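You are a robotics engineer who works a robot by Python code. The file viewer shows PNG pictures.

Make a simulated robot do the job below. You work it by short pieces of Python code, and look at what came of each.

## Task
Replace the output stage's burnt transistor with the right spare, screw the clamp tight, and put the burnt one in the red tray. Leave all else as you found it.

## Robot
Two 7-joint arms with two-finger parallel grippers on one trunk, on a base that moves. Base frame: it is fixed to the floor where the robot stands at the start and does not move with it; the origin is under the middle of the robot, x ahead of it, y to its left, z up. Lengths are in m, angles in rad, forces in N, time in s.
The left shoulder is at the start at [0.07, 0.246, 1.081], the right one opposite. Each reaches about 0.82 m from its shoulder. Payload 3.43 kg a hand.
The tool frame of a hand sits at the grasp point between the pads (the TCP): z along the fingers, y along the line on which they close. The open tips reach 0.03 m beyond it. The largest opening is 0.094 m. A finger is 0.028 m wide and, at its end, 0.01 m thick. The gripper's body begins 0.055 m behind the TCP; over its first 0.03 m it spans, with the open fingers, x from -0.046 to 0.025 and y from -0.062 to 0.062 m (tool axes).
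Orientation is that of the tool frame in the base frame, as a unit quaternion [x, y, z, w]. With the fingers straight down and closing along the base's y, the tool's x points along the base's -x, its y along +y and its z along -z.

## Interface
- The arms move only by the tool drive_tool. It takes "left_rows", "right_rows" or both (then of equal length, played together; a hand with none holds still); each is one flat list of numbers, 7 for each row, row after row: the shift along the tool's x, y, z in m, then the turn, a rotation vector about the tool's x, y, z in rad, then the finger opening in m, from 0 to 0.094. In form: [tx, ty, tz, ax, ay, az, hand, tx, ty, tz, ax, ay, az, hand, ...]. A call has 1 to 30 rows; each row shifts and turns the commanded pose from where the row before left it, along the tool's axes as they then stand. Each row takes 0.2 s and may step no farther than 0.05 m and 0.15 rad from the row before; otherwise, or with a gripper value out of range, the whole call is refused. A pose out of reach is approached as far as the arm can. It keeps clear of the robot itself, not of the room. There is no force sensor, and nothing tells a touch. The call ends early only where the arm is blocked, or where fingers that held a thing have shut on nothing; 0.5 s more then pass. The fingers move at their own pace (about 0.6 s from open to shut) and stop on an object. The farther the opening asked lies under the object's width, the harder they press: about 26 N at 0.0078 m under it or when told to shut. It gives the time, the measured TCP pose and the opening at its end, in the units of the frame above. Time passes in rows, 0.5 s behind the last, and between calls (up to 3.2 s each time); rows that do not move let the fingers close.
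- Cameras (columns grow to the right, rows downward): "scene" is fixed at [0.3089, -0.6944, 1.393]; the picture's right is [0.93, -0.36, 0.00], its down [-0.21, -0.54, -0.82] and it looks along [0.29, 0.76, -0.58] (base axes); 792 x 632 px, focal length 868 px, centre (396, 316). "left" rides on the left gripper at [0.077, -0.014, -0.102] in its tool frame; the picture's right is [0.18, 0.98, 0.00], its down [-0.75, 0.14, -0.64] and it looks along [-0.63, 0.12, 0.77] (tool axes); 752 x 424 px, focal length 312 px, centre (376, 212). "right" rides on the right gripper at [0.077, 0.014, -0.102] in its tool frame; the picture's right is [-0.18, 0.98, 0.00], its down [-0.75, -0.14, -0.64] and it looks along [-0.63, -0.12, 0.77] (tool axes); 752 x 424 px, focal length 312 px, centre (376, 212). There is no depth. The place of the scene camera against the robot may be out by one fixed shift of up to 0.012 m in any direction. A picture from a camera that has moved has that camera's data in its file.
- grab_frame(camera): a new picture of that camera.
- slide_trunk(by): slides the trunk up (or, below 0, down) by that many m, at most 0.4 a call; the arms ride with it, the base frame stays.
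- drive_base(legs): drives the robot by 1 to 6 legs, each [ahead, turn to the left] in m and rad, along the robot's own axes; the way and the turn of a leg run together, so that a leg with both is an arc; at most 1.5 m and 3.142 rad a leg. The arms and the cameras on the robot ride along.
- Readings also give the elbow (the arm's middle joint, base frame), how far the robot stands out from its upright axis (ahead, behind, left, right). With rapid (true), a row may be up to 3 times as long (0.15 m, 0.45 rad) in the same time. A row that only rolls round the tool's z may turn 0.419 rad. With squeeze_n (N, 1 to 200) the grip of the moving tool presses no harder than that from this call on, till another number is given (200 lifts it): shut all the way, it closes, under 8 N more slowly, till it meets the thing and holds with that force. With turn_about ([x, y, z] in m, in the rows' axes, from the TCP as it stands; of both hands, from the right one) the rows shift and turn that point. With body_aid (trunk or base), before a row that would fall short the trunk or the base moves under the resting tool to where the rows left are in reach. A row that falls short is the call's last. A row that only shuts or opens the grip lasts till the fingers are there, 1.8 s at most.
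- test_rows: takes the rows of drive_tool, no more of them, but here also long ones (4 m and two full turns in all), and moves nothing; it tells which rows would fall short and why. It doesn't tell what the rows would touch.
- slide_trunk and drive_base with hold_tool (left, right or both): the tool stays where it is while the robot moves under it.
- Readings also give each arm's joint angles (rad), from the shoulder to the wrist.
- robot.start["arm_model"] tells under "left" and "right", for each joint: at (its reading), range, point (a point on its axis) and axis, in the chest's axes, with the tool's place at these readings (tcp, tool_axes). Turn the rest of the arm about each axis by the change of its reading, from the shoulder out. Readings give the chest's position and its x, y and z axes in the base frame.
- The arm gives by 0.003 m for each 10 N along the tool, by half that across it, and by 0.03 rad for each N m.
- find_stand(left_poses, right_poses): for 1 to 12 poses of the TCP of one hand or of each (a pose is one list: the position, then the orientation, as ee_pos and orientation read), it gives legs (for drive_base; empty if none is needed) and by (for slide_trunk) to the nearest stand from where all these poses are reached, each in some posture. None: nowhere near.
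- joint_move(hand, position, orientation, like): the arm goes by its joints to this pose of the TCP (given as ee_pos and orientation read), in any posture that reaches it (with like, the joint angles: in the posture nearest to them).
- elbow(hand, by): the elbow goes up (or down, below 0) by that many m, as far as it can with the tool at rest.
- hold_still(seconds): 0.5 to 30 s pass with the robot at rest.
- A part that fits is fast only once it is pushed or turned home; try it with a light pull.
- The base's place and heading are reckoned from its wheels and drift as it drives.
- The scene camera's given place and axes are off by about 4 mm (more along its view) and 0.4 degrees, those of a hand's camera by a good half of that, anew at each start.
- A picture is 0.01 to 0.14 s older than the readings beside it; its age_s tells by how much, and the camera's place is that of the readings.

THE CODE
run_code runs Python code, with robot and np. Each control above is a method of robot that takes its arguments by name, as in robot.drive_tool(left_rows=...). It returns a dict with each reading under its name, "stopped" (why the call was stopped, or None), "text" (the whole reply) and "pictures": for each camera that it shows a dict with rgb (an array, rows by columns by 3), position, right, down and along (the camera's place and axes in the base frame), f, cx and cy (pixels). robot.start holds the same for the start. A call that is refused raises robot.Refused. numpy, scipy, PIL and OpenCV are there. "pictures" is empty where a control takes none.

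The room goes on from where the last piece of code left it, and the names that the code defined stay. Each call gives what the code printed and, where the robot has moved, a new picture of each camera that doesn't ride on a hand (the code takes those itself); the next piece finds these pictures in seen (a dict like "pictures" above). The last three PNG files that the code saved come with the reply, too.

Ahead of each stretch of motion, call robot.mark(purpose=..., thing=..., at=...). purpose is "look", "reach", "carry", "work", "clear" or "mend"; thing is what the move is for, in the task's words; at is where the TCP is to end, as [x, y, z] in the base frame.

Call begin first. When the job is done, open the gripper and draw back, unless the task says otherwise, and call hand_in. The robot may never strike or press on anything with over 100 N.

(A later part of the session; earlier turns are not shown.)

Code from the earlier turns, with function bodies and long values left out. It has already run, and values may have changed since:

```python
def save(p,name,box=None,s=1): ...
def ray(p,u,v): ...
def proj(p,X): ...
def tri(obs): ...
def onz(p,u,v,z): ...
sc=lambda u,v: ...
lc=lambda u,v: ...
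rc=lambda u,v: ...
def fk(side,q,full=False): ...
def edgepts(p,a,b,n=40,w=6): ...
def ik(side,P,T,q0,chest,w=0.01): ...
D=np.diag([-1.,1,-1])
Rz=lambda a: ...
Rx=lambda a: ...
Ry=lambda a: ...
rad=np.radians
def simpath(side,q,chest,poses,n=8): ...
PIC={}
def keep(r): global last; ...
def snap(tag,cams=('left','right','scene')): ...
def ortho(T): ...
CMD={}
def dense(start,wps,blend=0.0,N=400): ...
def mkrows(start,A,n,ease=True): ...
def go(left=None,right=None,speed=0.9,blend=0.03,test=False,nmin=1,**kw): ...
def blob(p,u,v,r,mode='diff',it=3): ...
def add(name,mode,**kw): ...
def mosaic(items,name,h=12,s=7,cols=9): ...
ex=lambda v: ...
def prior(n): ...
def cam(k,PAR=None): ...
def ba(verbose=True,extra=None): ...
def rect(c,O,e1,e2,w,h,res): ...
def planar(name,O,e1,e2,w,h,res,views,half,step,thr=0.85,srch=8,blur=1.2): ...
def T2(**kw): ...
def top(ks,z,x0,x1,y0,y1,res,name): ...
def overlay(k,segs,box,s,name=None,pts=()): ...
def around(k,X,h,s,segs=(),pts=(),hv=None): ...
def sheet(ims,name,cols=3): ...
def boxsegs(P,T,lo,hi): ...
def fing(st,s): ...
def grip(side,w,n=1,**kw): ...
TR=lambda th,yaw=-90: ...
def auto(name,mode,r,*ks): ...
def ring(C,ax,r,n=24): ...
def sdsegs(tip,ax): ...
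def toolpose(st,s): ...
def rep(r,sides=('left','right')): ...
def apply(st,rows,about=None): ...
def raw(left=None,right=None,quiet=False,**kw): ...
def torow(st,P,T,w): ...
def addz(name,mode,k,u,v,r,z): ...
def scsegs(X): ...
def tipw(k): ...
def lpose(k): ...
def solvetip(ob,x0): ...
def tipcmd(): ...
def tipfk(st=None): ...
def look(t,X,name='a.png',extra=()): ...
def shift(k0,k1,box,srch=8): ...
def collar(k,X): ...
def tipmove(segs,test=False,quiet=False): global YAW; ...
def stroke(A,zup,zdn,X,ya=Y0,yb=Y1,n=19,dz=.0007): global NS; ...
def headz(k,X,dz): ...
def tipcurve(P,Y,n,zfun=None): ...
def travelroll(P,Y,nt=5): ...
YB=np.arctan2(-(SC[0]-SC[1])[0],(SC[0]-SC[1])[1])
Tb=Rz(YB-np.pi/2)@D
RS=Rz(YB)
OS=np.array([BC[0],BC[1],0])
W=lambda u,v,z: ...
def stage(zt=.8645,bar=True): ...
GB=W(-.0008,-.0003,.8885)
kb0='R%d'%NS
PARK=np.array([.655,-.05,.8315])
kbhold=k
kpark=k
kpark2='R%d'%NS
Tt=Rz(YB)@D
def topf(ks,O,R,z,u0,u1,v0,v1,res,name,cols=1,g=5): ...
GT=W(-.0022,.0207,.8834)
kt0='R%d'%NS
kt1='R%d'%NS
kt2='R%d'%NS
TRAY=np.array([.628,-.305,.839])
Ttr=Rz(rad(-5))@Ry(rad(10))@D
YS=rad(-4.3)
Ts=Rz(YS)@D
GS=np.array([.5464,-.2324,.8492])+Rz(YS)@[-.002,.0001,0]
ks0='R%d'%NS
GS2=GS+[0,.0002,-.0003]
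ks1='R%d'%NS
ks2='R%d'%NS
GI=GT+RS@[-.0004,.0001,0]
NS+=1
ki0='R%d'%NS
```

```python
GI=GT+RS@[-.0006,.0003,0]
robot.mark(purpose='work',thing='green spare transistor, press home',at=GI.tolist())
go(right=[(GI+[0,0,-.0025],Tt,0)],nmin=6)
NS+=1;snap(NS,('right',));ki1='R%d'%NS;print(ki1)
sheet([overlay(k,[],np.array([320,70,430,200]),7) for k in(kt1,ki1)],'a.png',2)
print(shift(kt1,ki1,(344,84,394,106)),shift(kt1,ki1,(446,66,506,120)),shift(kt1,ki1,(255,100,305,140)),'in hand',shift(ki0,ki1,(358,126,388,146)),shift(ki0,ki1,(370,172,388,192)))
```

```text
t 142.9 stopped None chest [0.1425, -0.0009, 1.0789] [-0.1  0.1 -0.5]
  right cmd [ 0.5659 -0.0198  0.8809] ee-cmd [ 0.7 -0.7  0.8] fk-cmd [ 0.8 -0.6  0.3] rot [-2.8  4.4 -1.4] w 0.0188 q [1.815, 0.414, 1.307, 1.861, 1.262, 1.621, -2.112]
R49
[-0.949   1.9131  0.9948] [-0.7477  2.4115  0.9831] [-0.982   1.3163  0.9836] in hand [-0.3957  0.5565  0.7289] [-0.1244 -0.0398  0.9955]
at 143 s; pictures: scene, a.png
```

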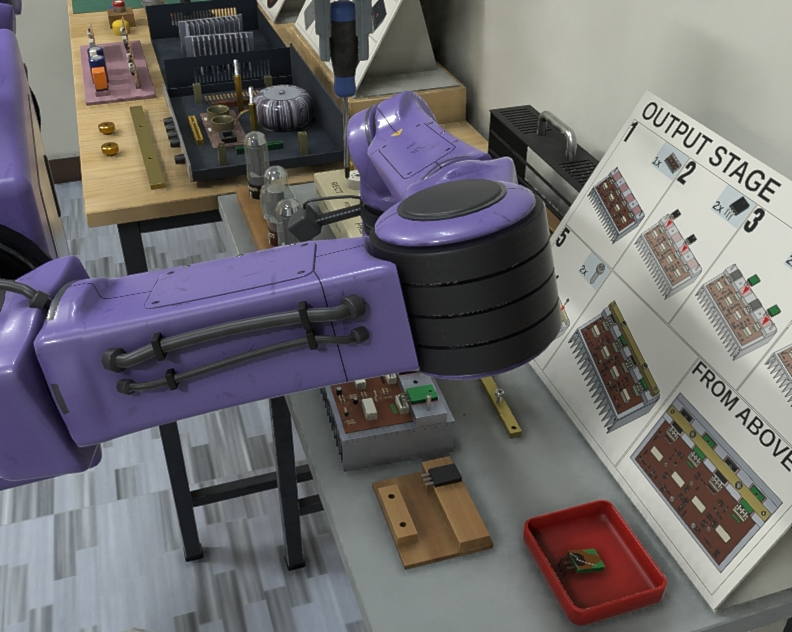

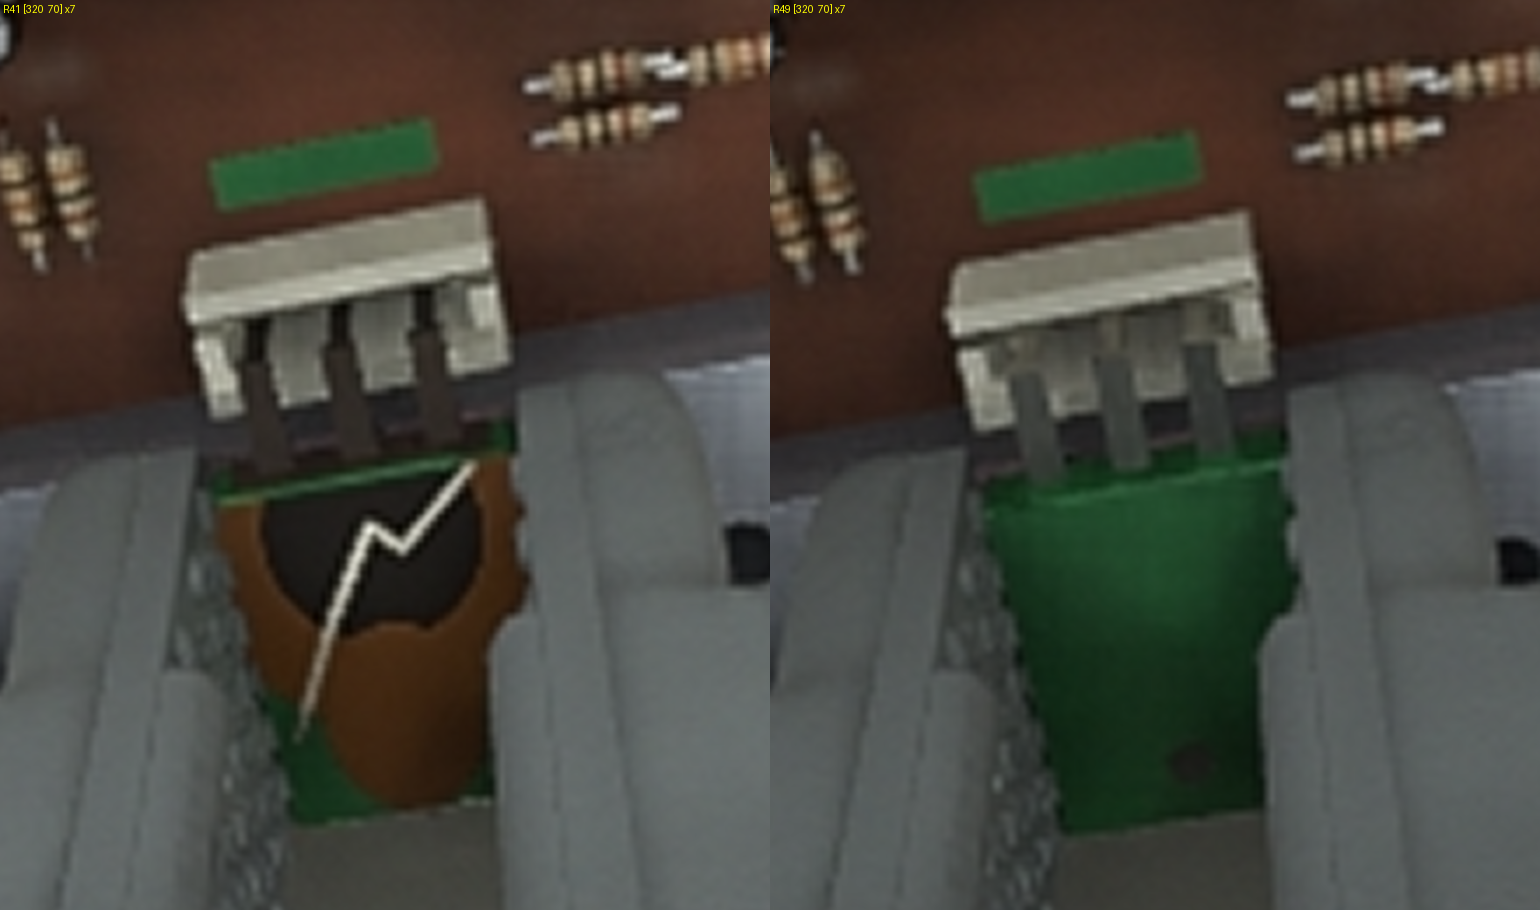

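```python
go(right=[(GI+[0,0,-.0045],Tt,0)],nmin=1)
NS+=1;snap(NS,('right',));ki2='R%d'%NS
robot.mark(purpose='work',thing='green spare transistor, light pull to check',at=(GI+[0,0,.001]).tolist())
go(right=[(GI+[0,0,.001],Tt,0)],nmin=2)
NS+=1;snap(NS,('right',));ki3='R%d'%NS
for k in(ki2,ki3):print(k,shift(ki1,k,(344,84,394,106)),shift(ki1,k,(446,66,506,120)),shift(ki1,k,(255,100,305,140)),'in hand',shift(ki1,k,(358,126,388,146)),shift(ki1,k,(370,172,388,192)))
sheet([overlay(k,[],np.array([320,70,430,200]),7) for k in(ki2,ki3)],'a.png',2)
```

```text
t 143.3 stopped None chest [0.1411, -0.0014, 1.0803] [ 0.  -0.6 -0.6]
  right cmd [ 0.5659 -0.0198  0.8789] ee-cmd [ 0.7 -0.7  2.8] fk-cmd [-0.4 -1.   3.2] rot [-2.4  3.3 -0.6] w 0.0188 q [1.813, 0.414, 1.307, 1.861, 1.26, 1.62, -2.112]
t 144.2 stopped None chest [0.1426, -0.0001, 1.079] [-0.1  0.2 -0.4]
  right cmd [ 0.5659 -0.0198  0.8844] ee-cmd [ 0.9 -0.  -0.6] fk-cmd [ 1.   0.6 -1.1] rot [-1.9  3.7  0.5] w 0.0188 q [1.819, 0.414, 1.309, 1.861, 1.265, 1.623, -2.115]
R50 [-0.1297  0.0499  0.9989] [-0.0639 -0.0333  0.9981] [-0.0695  0.1217  0.996 ] in hand [ 0.0101 -0.0001  0.9928] [0.064  0.0452 0.999 ]
R51 [-0.9025 -1.4118  0.9812] [-1.63   -1.4505  0.9742] [ 0.2788 -1.6862  0.9798] in hand [-0.1302 -1.3012  0.9279] [0.0417 0.0463 0.9987]
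at 144 s; pictures: scene, a.png
```

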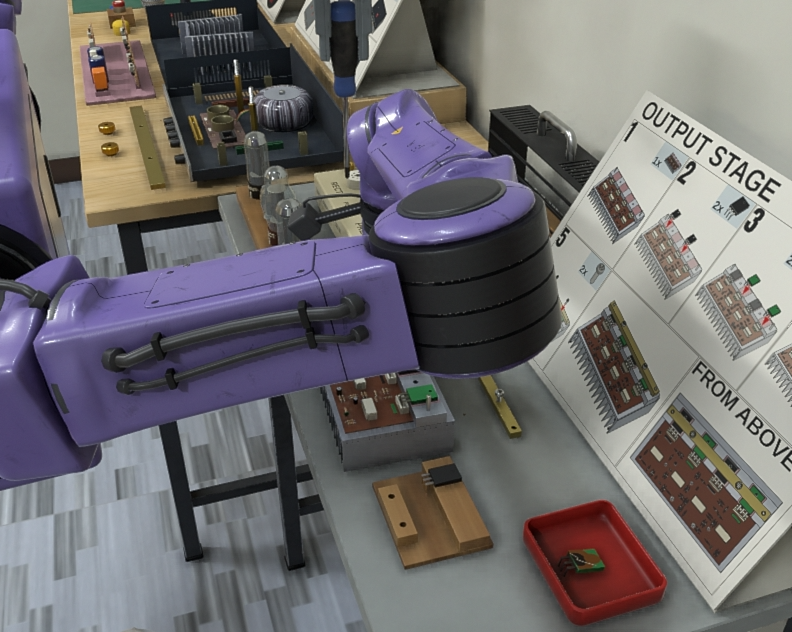

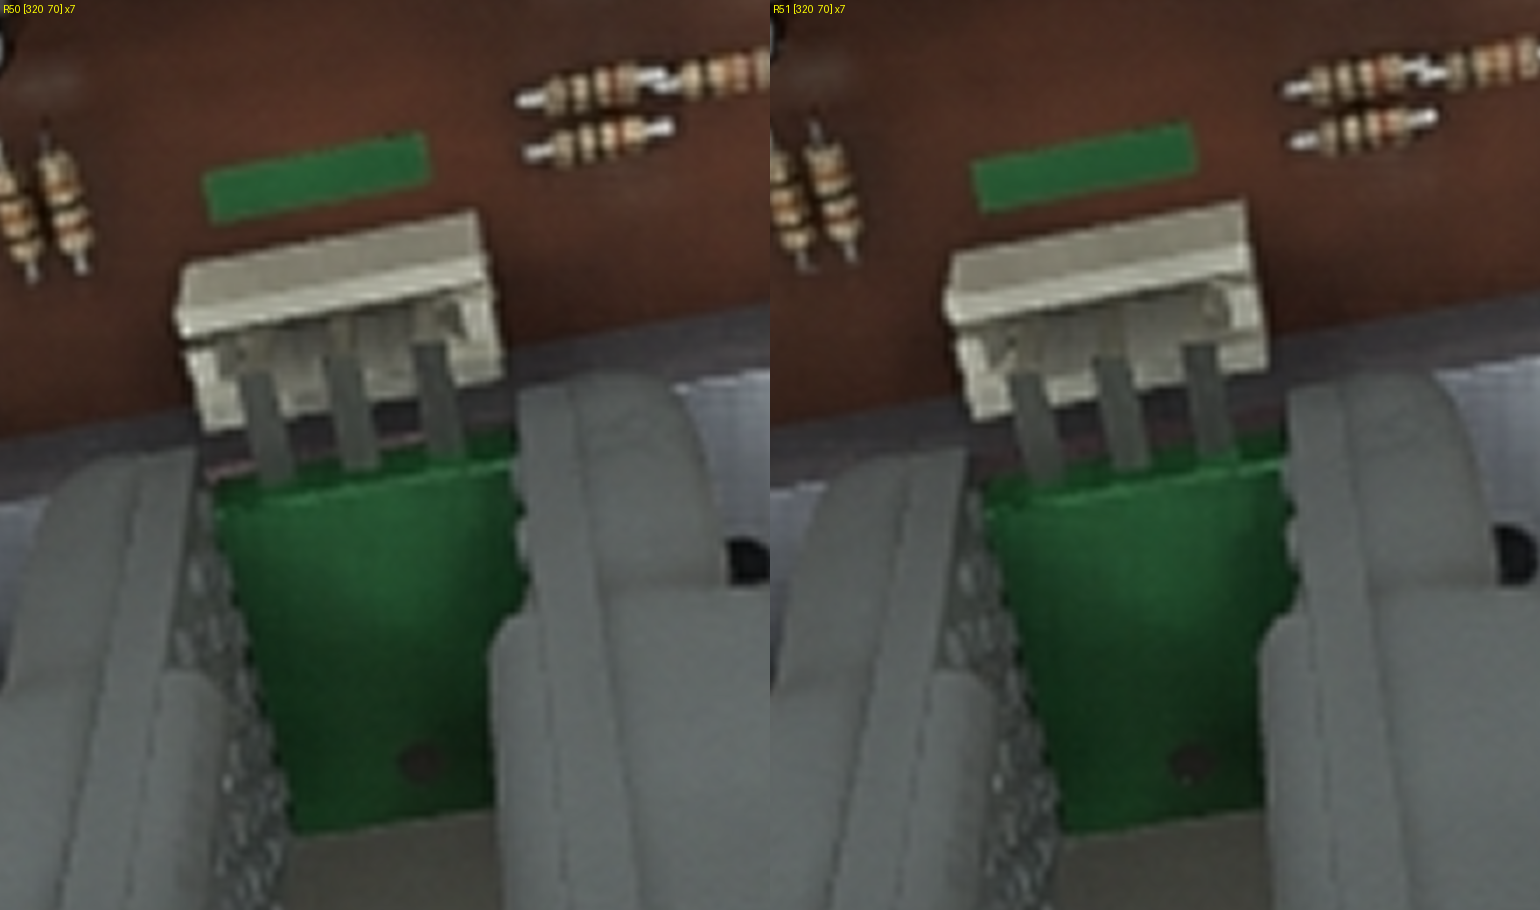

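```python
robot.mark(purpose='mend',thing='green spare transistor, seat again',at=GI.tolist())
grip('right',.026)
NS+=1;snap(NS,('right',));ki4='R%d'%NS
def cmpi(a,k):print(a,k,'socket',shift(a,k,(344,84,394,106)),'R',shift(a,k,(446,66,506,120)),'L',shift(a,k,(255,100,305,140)),'front',shift(a,k,(360,134,386,146)),'hole',shift(a,k,(370,172,388,192)))
cmpi(ki3,ki4);cmpi(ki2,ki4)
print('burnt on gripping',shift(kt0,kt1,(344,84,394,106)),shift(kt0,kt1,(360,140,388,165)))
sheet([overlay(k,[],np.array([320,70,430,200]),7) for k in(kt0,ki4)],'a.png',2)
```

```text
t 144.8 stopped None chest [0.1426, -0.0001, 1.0791] [-0.1  0.2 -0.5]
  right cmd [ 0.5659 -0.0198  0.8844] ee-cmd [ 1.1 -0.  -0.5] fk-cmd [ 1.7  0.5 -0.8] rot [-1.6  3.2 -1.5] w 0.026 q [1.819, 0.414, 1.309, 1.859, 1.265, 1.623, -2.115]
R51 R52 socket [-0.0067 -0.6255  0.9886] R [-0.135  -0.762   0.9909] L [-0.0015 -0.6388  0.9854] front [ 0.0333 -1.8484  0.9055] hole [-0.2096 -1.9838  0.9131]
R50 R52 socket [-0.7196 -2.0655  0.9928] R [-1.7138 -2.1622  0.9855] L [ 0.0813 -2.4343  0.9711] front [-0.0016 -1.9322  0.9237] hole [-0.1603 -1.9952  0.9116]
burnt on gripping [1.8782 0.2988 0.9923] [0.7847 0.0043 0.9635]
at 145 s; pictures: scene, a.png
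```

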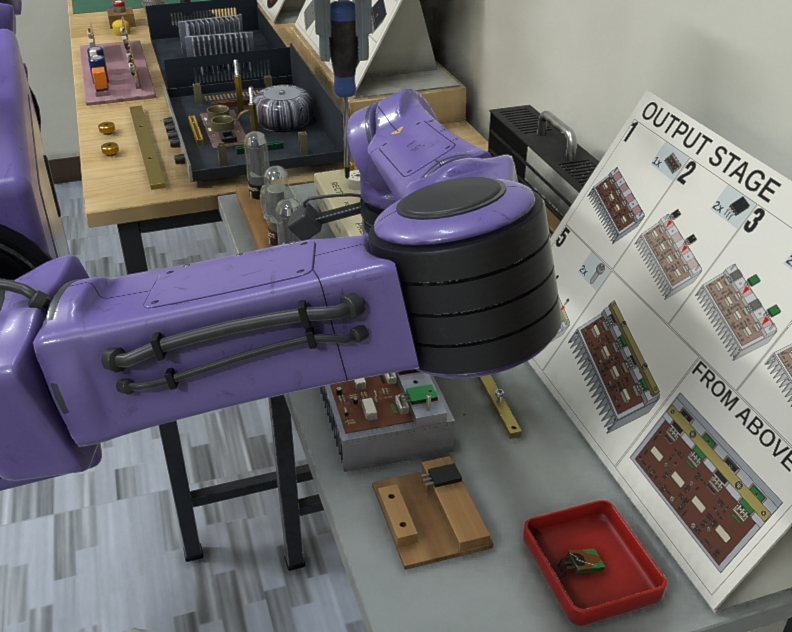

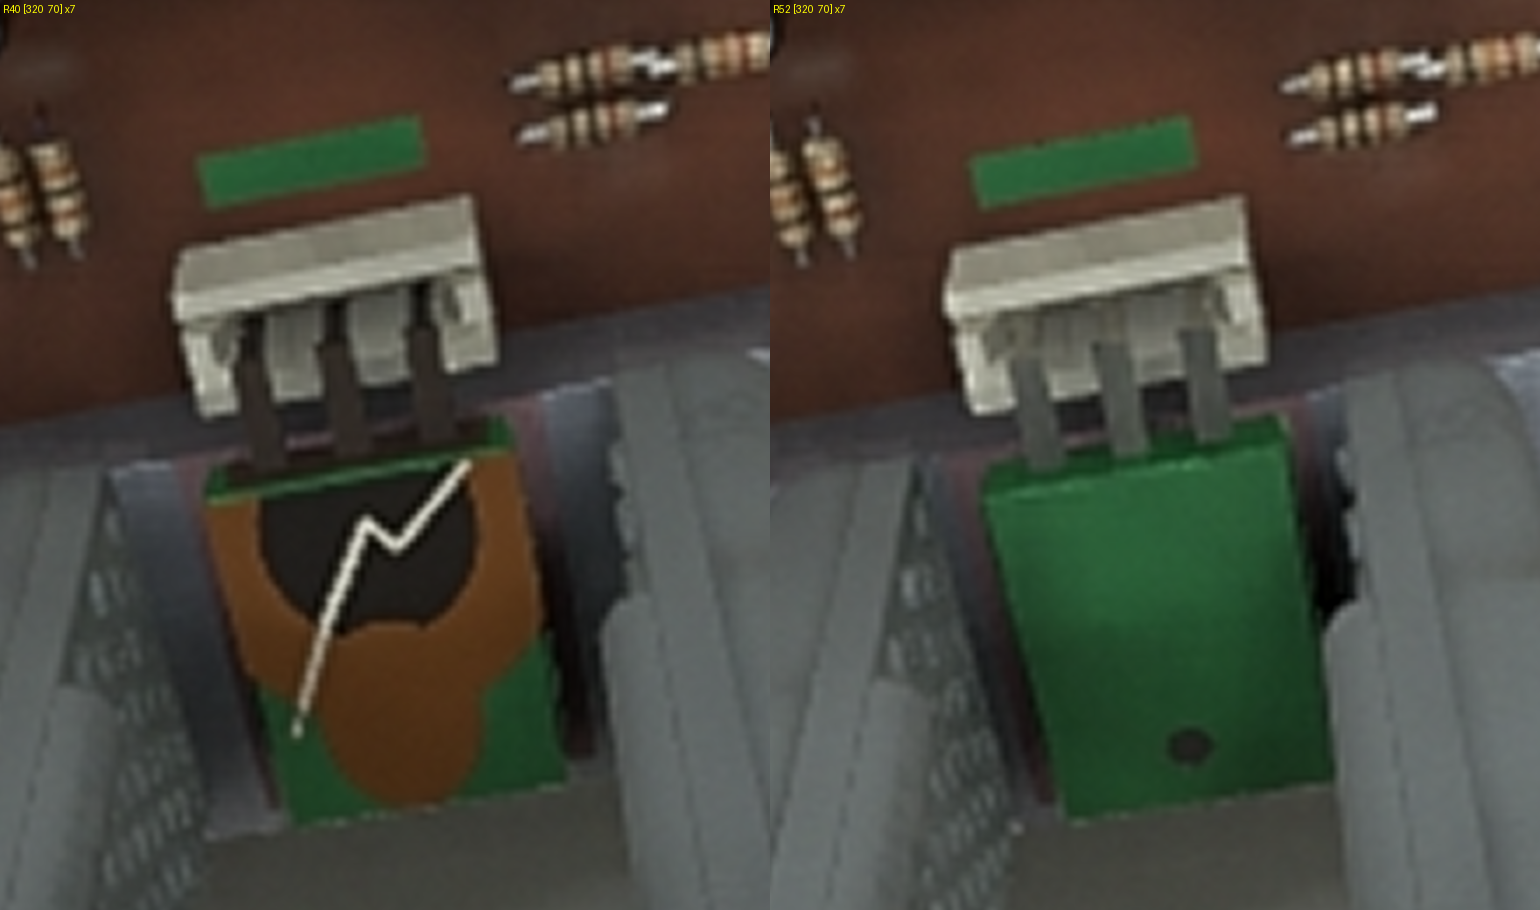

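```python
grip('right',0.0)
NS+=1;snap(NS,('right',));kj0='R%d'%NS;cmpi(ki4,kj0)
GJ=CMD['right'][0].copy()+RS@[-.0001,-.0002,0]
go(right=[(GJ+[0,0,.013],Tt,0)],nmin=3)
go(right=[(GJ,Tt,0)],nmin=4)
NS+=1;snap(NS,('right',));kj1='R%d'%NS;cmpi(kj0,kj1)
go(right=[(GJ+[0,0,-.0045],Tt,0)],nmin=2)
NS+=1;snap(NS,('right',));kj2='R%d'%NS;cmpi(kj0,kj2)
sheet([overlay(k,[],np.array([320,70,430,200]),7) for k in(kj1,kj2)],'a.png',2)
```

```text
t 145.4 stopped None chest [0.1428, -0.0002, 1.0791] [-0.   0.4 -0.5]
  right cmd [ 0.5659 -0.0198  0.8844] ee-cmd [ 0.8  0.3 -0.6] fk-cmd [ 1.1  0.5 -1.1] rot [-1.8  3.9 -0.6] w 0.0189 q [1.819, 0.414, 1.309, 1.861, 1.265, 1.623, -2.114]
R52 R53 socket [-0.3668  1.0259  0.9944] R [-0.3389  1.0287  0.9887] L [-0.2354  0.9717  0.992 ] front [-0.0463 -0.1739  0.9179] hole [0.0715 0.1077 0.9377]
t 146.7 stopped None chest [0.1426, -0.0001, 1.0791] [-0.1  0.2 -0.5]
  right cmd [ 0.5658 -0.02    0.8974] ee-cmd [ 0.5  0.8 -0.9] fk-cmd [ 0.6  0.5 -1.8] rot [-3.1  6.5 -0.8] w 0.0189 q [1.841, 0.417, 1.321, 1.861, 1.283, 1.646, -2.129]
t 148.1 stopped None chest [0.1426, -0.0001, 1.0791] [-0.1  0.2 -0.5]
  right cmd [ 0.5658 -0.02    0.8844] ee-cmd [ 1.8 -1.  -1. ] fk-cmd [ 0.9  0.3 -1.3] rot [-1.8  4.6 -0.5] w 0.0189 q [1.82, 0.415, 1.307, 1.862, 1.267, 1.621, -2.114]
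R53 R54 socket [ 1.7439 -0.3334  0.9892] R [ 1.9725 -0.3487  0.9879] L [ 1.6464 -0.3283  0.9835] front [-0.0036 -0.0548  0.9965] hole [0.0354 0.0561 0.9954]
t 148.7 stopped None chest [0.1424, -0.0011, 1.0799] [ 0.1 -0.6 -0.6]
  right cmd [ 0.5658 -0.02    0.8799] ee-cmd [ 1.7 -1.   3.4] fk-cmd [ 1.5 -0.6  4. ] rot [-2.3  1.5  0.1] w 0.0189 q [1.82, 0.414, 1.306, 1.861, 1.265, 1.62, -2.114]
R53 R55 socket [ 1.6662 -0.3312  0.9885] R [ 1.894  -0.3979  0.9869] L [ 1.3667 -0.1517  0.9876] front [-0.0076 -0.0385  0.9957] hole [-0.1074  0.0054  0.9942]
at 149 s; pictures: scene, a.png
```

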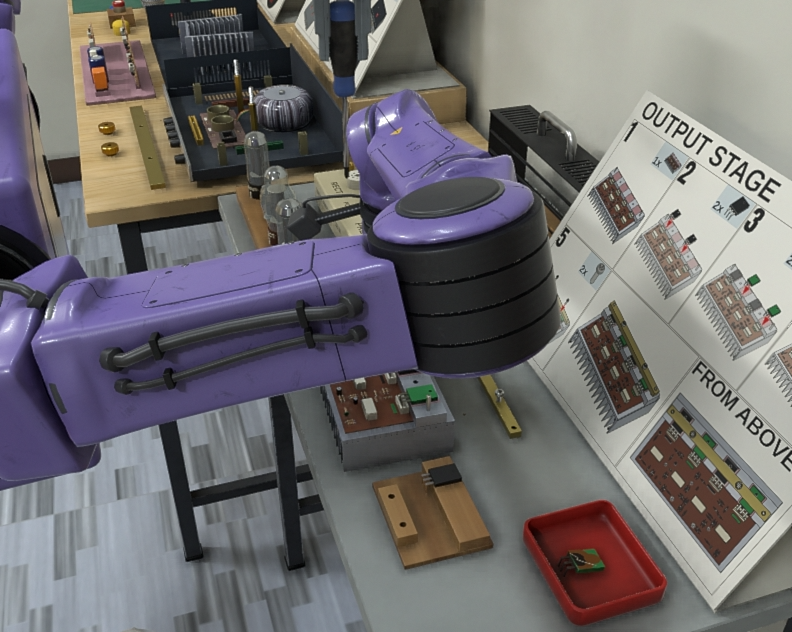

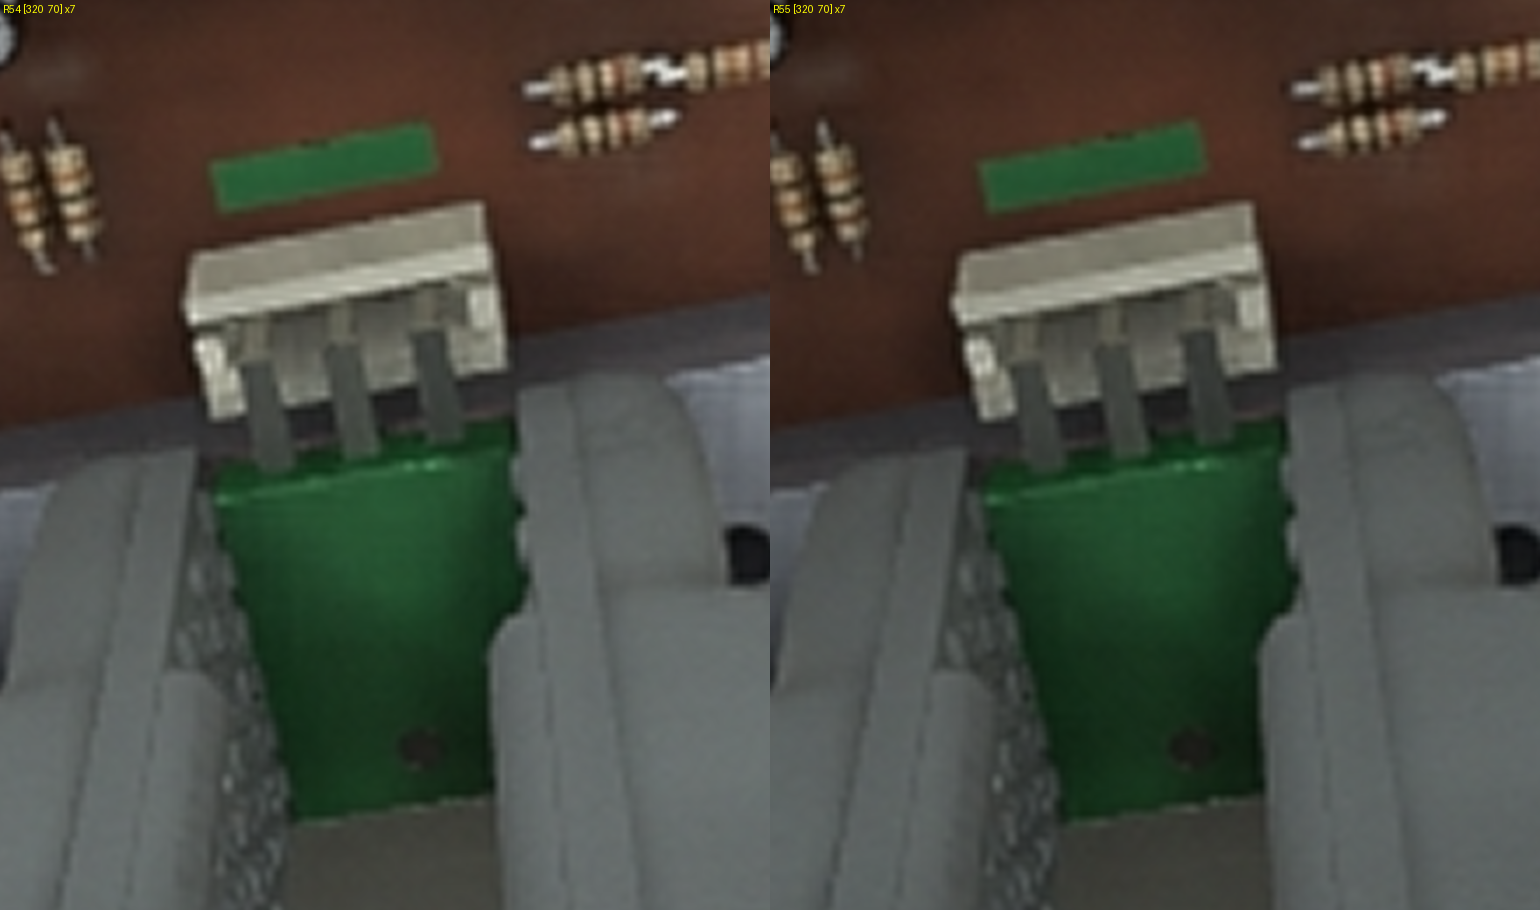

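```python
robot.mark(purpose='clear',thing='green spare transistor',at=(GJ+[0,0,.035]).tolist())
raw(right=[torow(CMD['right'],GJ+RS@[.0002,.0002,-.0006],Tt,0),[0,0,0,0,0,0,.028]])
NS+=1;snap(NS,('right',));kj3='R%d'%NS;cmpi(ki4,kj3)
sheet([overlay(k,[],np.array([320,70,430,200]),7) for k in(kt0,kj3)],'a.png',2)
robot.mark(purpose='reach',thing='clamp',at=PARK.tolist())
wp=[(GJ+[0,0,.028],Tt,.028),(GJ+[.015,-.005,.042],Rz(YB-.3)@D,.028),(PARK+[-.006,0,.085],Rz(YB-1.4)@D,.028),(PARK+[0,0,.05],Tb,.028),(PARK+[0,0,.02],Tb,.028)]
go(right=wp,blend=.015,speed=.8)
NS+=1;snap(NS,('right','scene'));kp0='R%d'%NS;print(kp0)
save(PIC[kp0],'b.png',s=2)
topf([kbhold,kp0],OS,RS,.858,-.03,.025,-.035,.08,.0001,'c.png',1)
```

```text
t 149.4 stopped None chest [0.142, -0.0004, 1.0801] [-0.1 -0.1 -0.4]
  right cmd [ 0.566  -0.0198  0.8838] ee-cmd [ 1.4 -1.  -0.7] fk-cmd [0.  0.1 0. ] rot [-2.3  4.2 -1.1] w 0.0279 q [1.82, 0.414, 1.306, 1.862, 1.267, 1.62, -2.112]
R52 R56 socket [1.1405 1.0746 0.9969] R [1.3994 1.1079 0.9858] L [0.8472 1.0992 0.9913] front [-0.573   0.7503  0.9145] hole [-0.1977  0.717   0.9885]
t 153.2 stopped None chest [0.1422, -0.0004, 1.0807] [-0.1  0.2 -0.5]
  right cmd [ 0.655  -0.05    0.8512] ee-cmd [ 1.5  0.5 -0.8] fk-cmd [ 1.2 -1.3 -1.1] rot [-3.5  3.2 -5.2] w 0.0279 q [1.667, 0.407, 1.34, 1.553, 1.166, 1.658, -0.824]
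R57
at 153 s; pictures: scene, a.png, b.png, c.png
```

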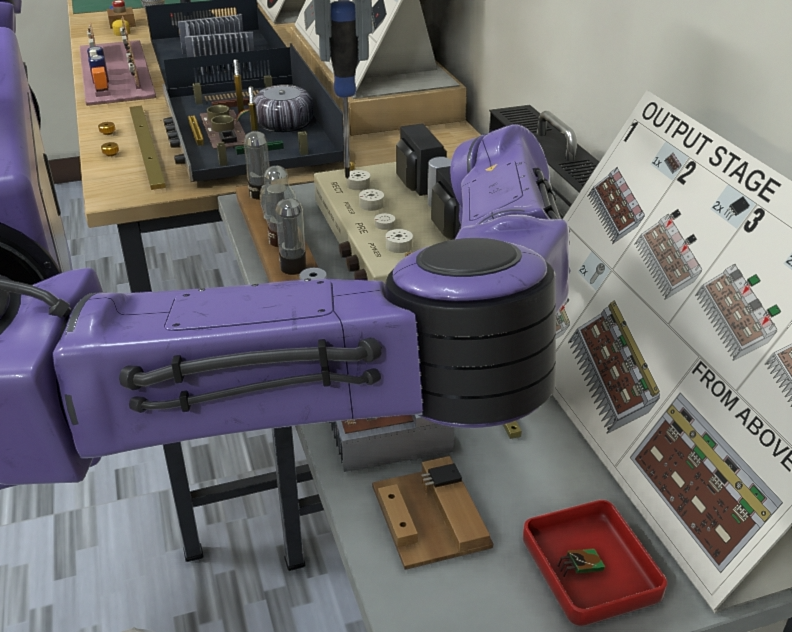

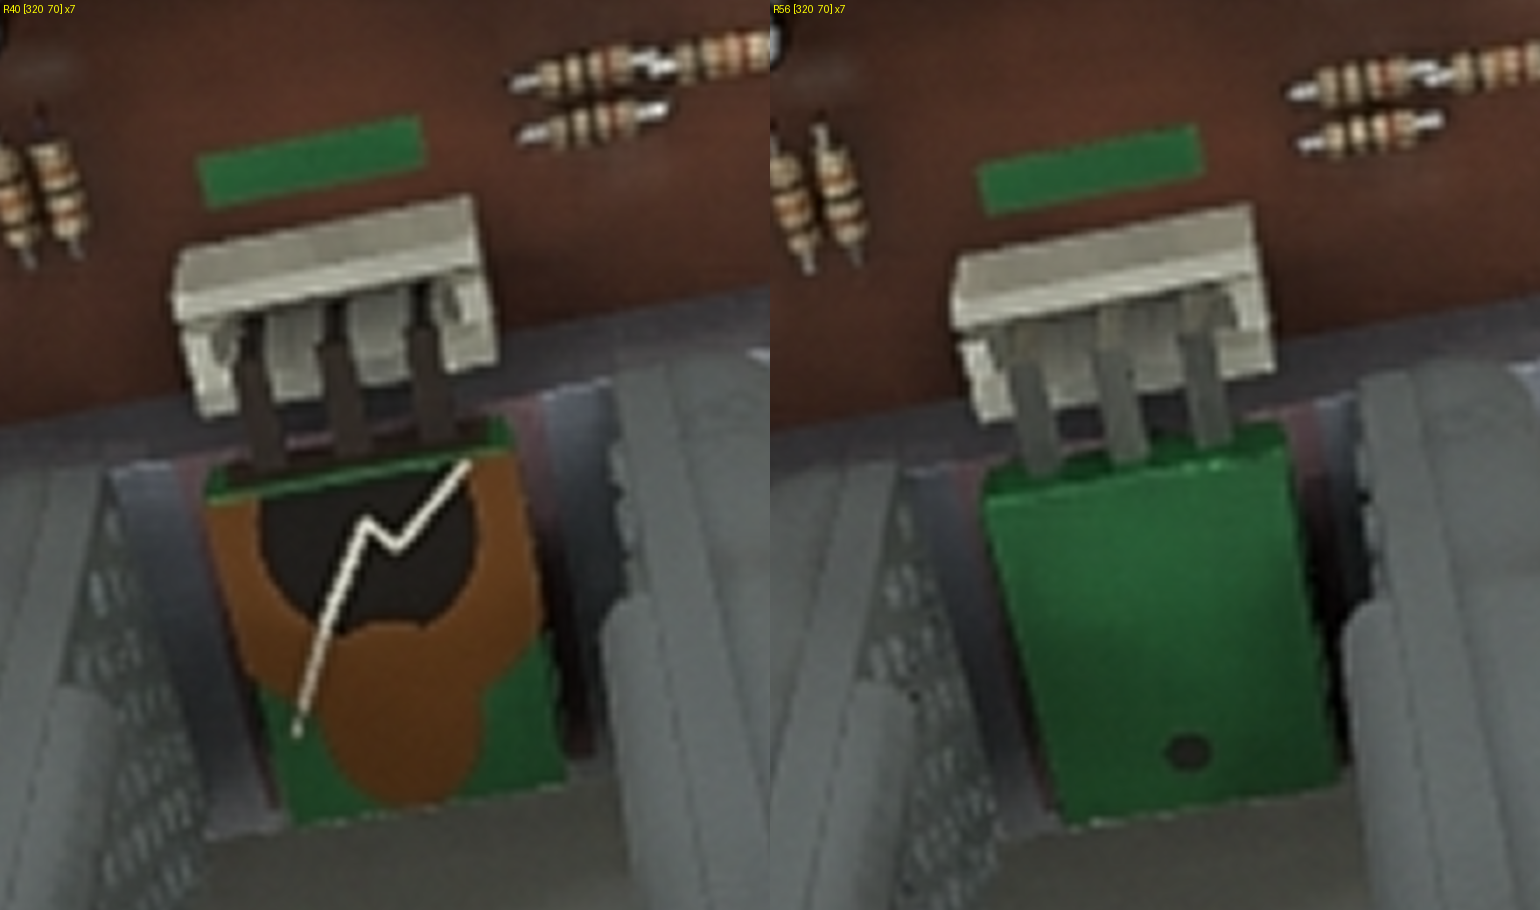

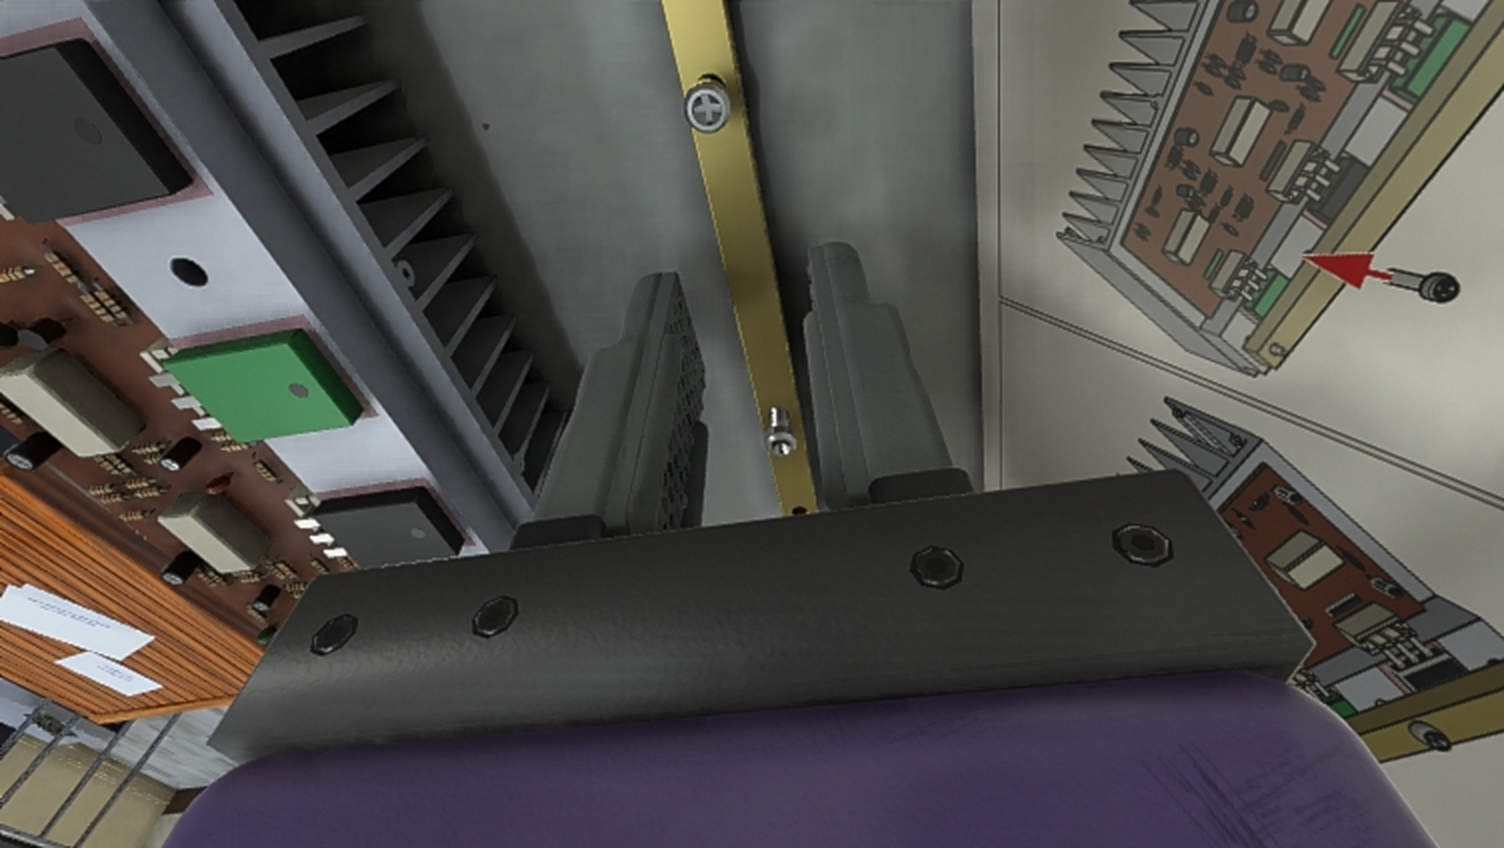

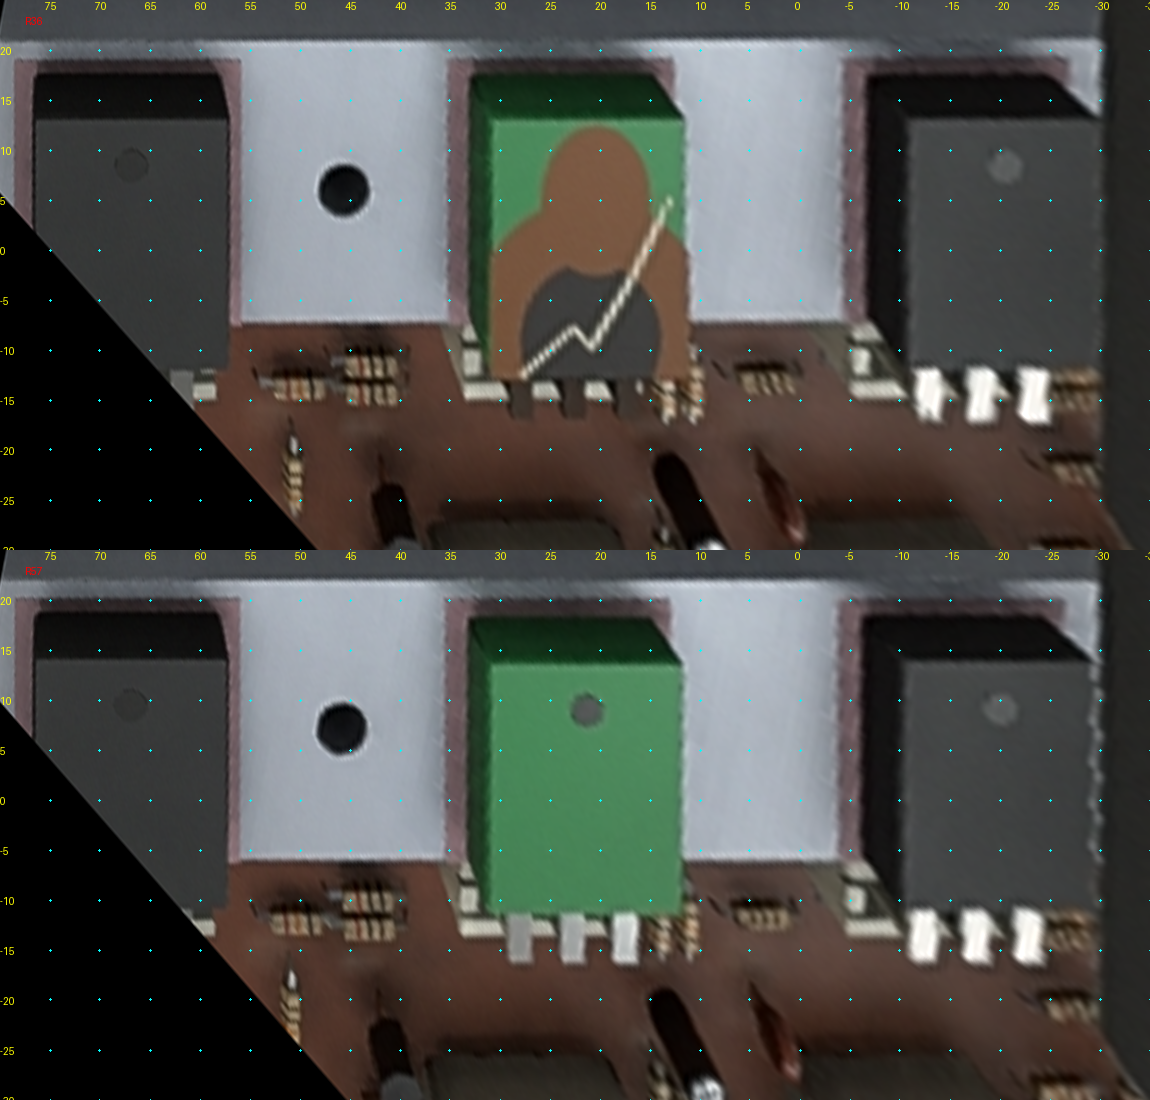

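```python
go(right=[(PARK+[-.0007,.0004,.0004],Tb,.028)],speed=.25)
NS+=1;snap(NS,('right',));kp1='R%d'%NS
grip('right',0.0)
NS+=1;snap(NS,('right',));kp2='R%d'%NS
print(shift(kpark2,kp1,(334,48,372,90)),shift(kpark2,kp1,(382,224,402,256)),shift(kpark,kp2,(334,48,372,90)),shift(kpark,kp2,(342,48,364,58)))
sheet([overlay(k_,[],np.array([270,0,490,270]),3.5) for k_ in(kpark,kp2)],'a.png')
```

```text
t 154.0 stopped None chest [0.1423, -0.0004, 1.0806] [-0.1  0.3 -0.5]
  right cmd [ 0.6543 -0.0496  0.8316] ee-cmd [ 0.9 -0.2  0.3] fk-cmd [ 1.1 -0.3 -1.2] rot [-3.2  4.1 -4.5] w 0.0279 q [1.632, 0.398, 1.328, 1.543, 1.152, 1.623, -0.806]
t 154.6 stopped None chest [0.1422, -0.0004, 1.0806] [-0.1  0.2 -0.5]
  right cmd [ 0.6543 -0.0496  0.8316] ee-cmd [ 0.3  0.  -0.7] fk-cmd [ 0.4  0.1 -1.3] rot [-4.   2.9 -4.2] w 0.0109 q [1.632, 0.398, 1.328, 1.546, 1.15, 1.623, -0.803]
[1.8526 0.0855 0.972 ] [ 1.4336 -0.844   0.8964] [3.0459 1.319  0.7872] [-0.633   0.4037  0.8998]
at 155 s; pictures: scene, a.png
```

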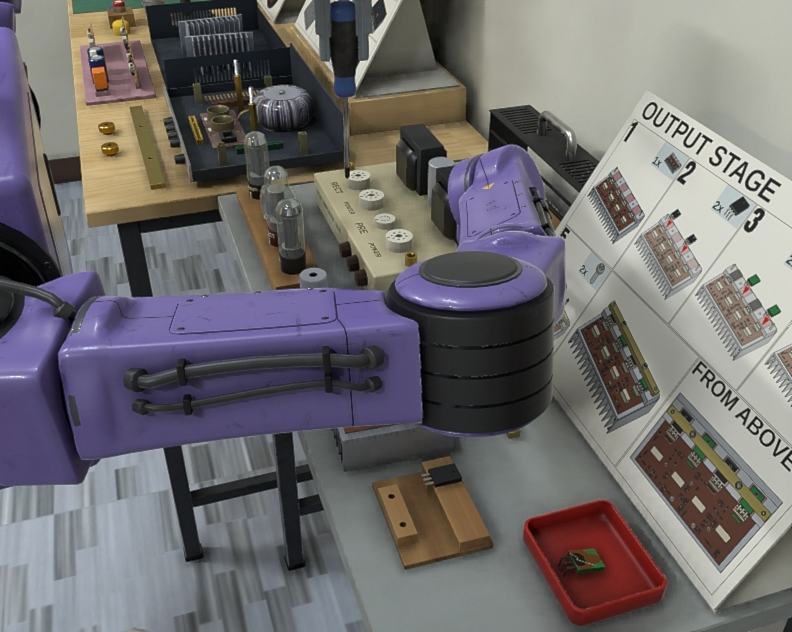

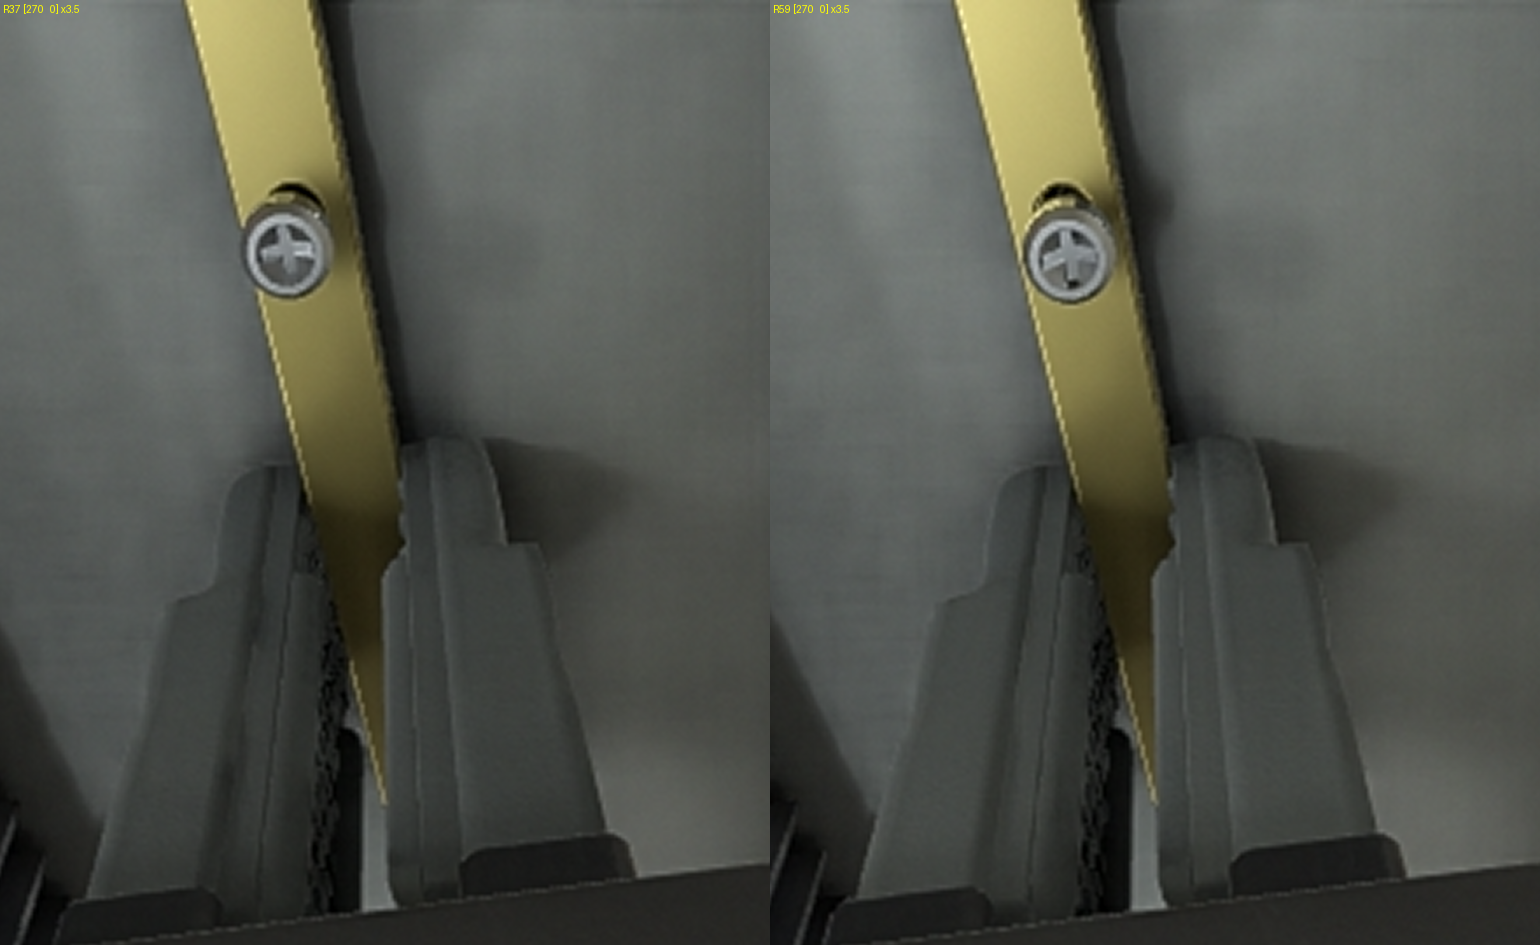

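```python
robot.mark(purpose='carry',thing='clamp with its screws',at=GB.tolist())
p0=CMD['right'][0].copy()
go(right=[(p0+[0,0,.02],Tb,0),(p0+[-.008,0,.088],Tb,0),(GB+[0,0,.038],Tb,0),(GB+[0,0,.0175],Tb,0)],speed=.4,blend=.012)
NS+=1;snap(NS,('right','scene'));kq0='R%d'%NS;print(kq0)
save(PIC[kq0],'a.png',s=2);save(PIC[kb0],'b.png',s=2)
```

```text
t 157.3 stopped None chest [0.1429, -0.0005, 1.0795] [-0.1  0.3 -0.5]
  right cmd [ 0.5655 -0.0412  0.906 ] ee-cmd [ 0.4 -1.8 -0.5] fk-cmd [ 1.5 -0.6 -0.3] rot [-1.1  3.4 -5.3] w 0.0109 q [1.773, 0.51, 1.414, 1.911, 1.178, 1.759, -0.616]
R60
at 157 s; pictures: scene, a.png, b.png
```

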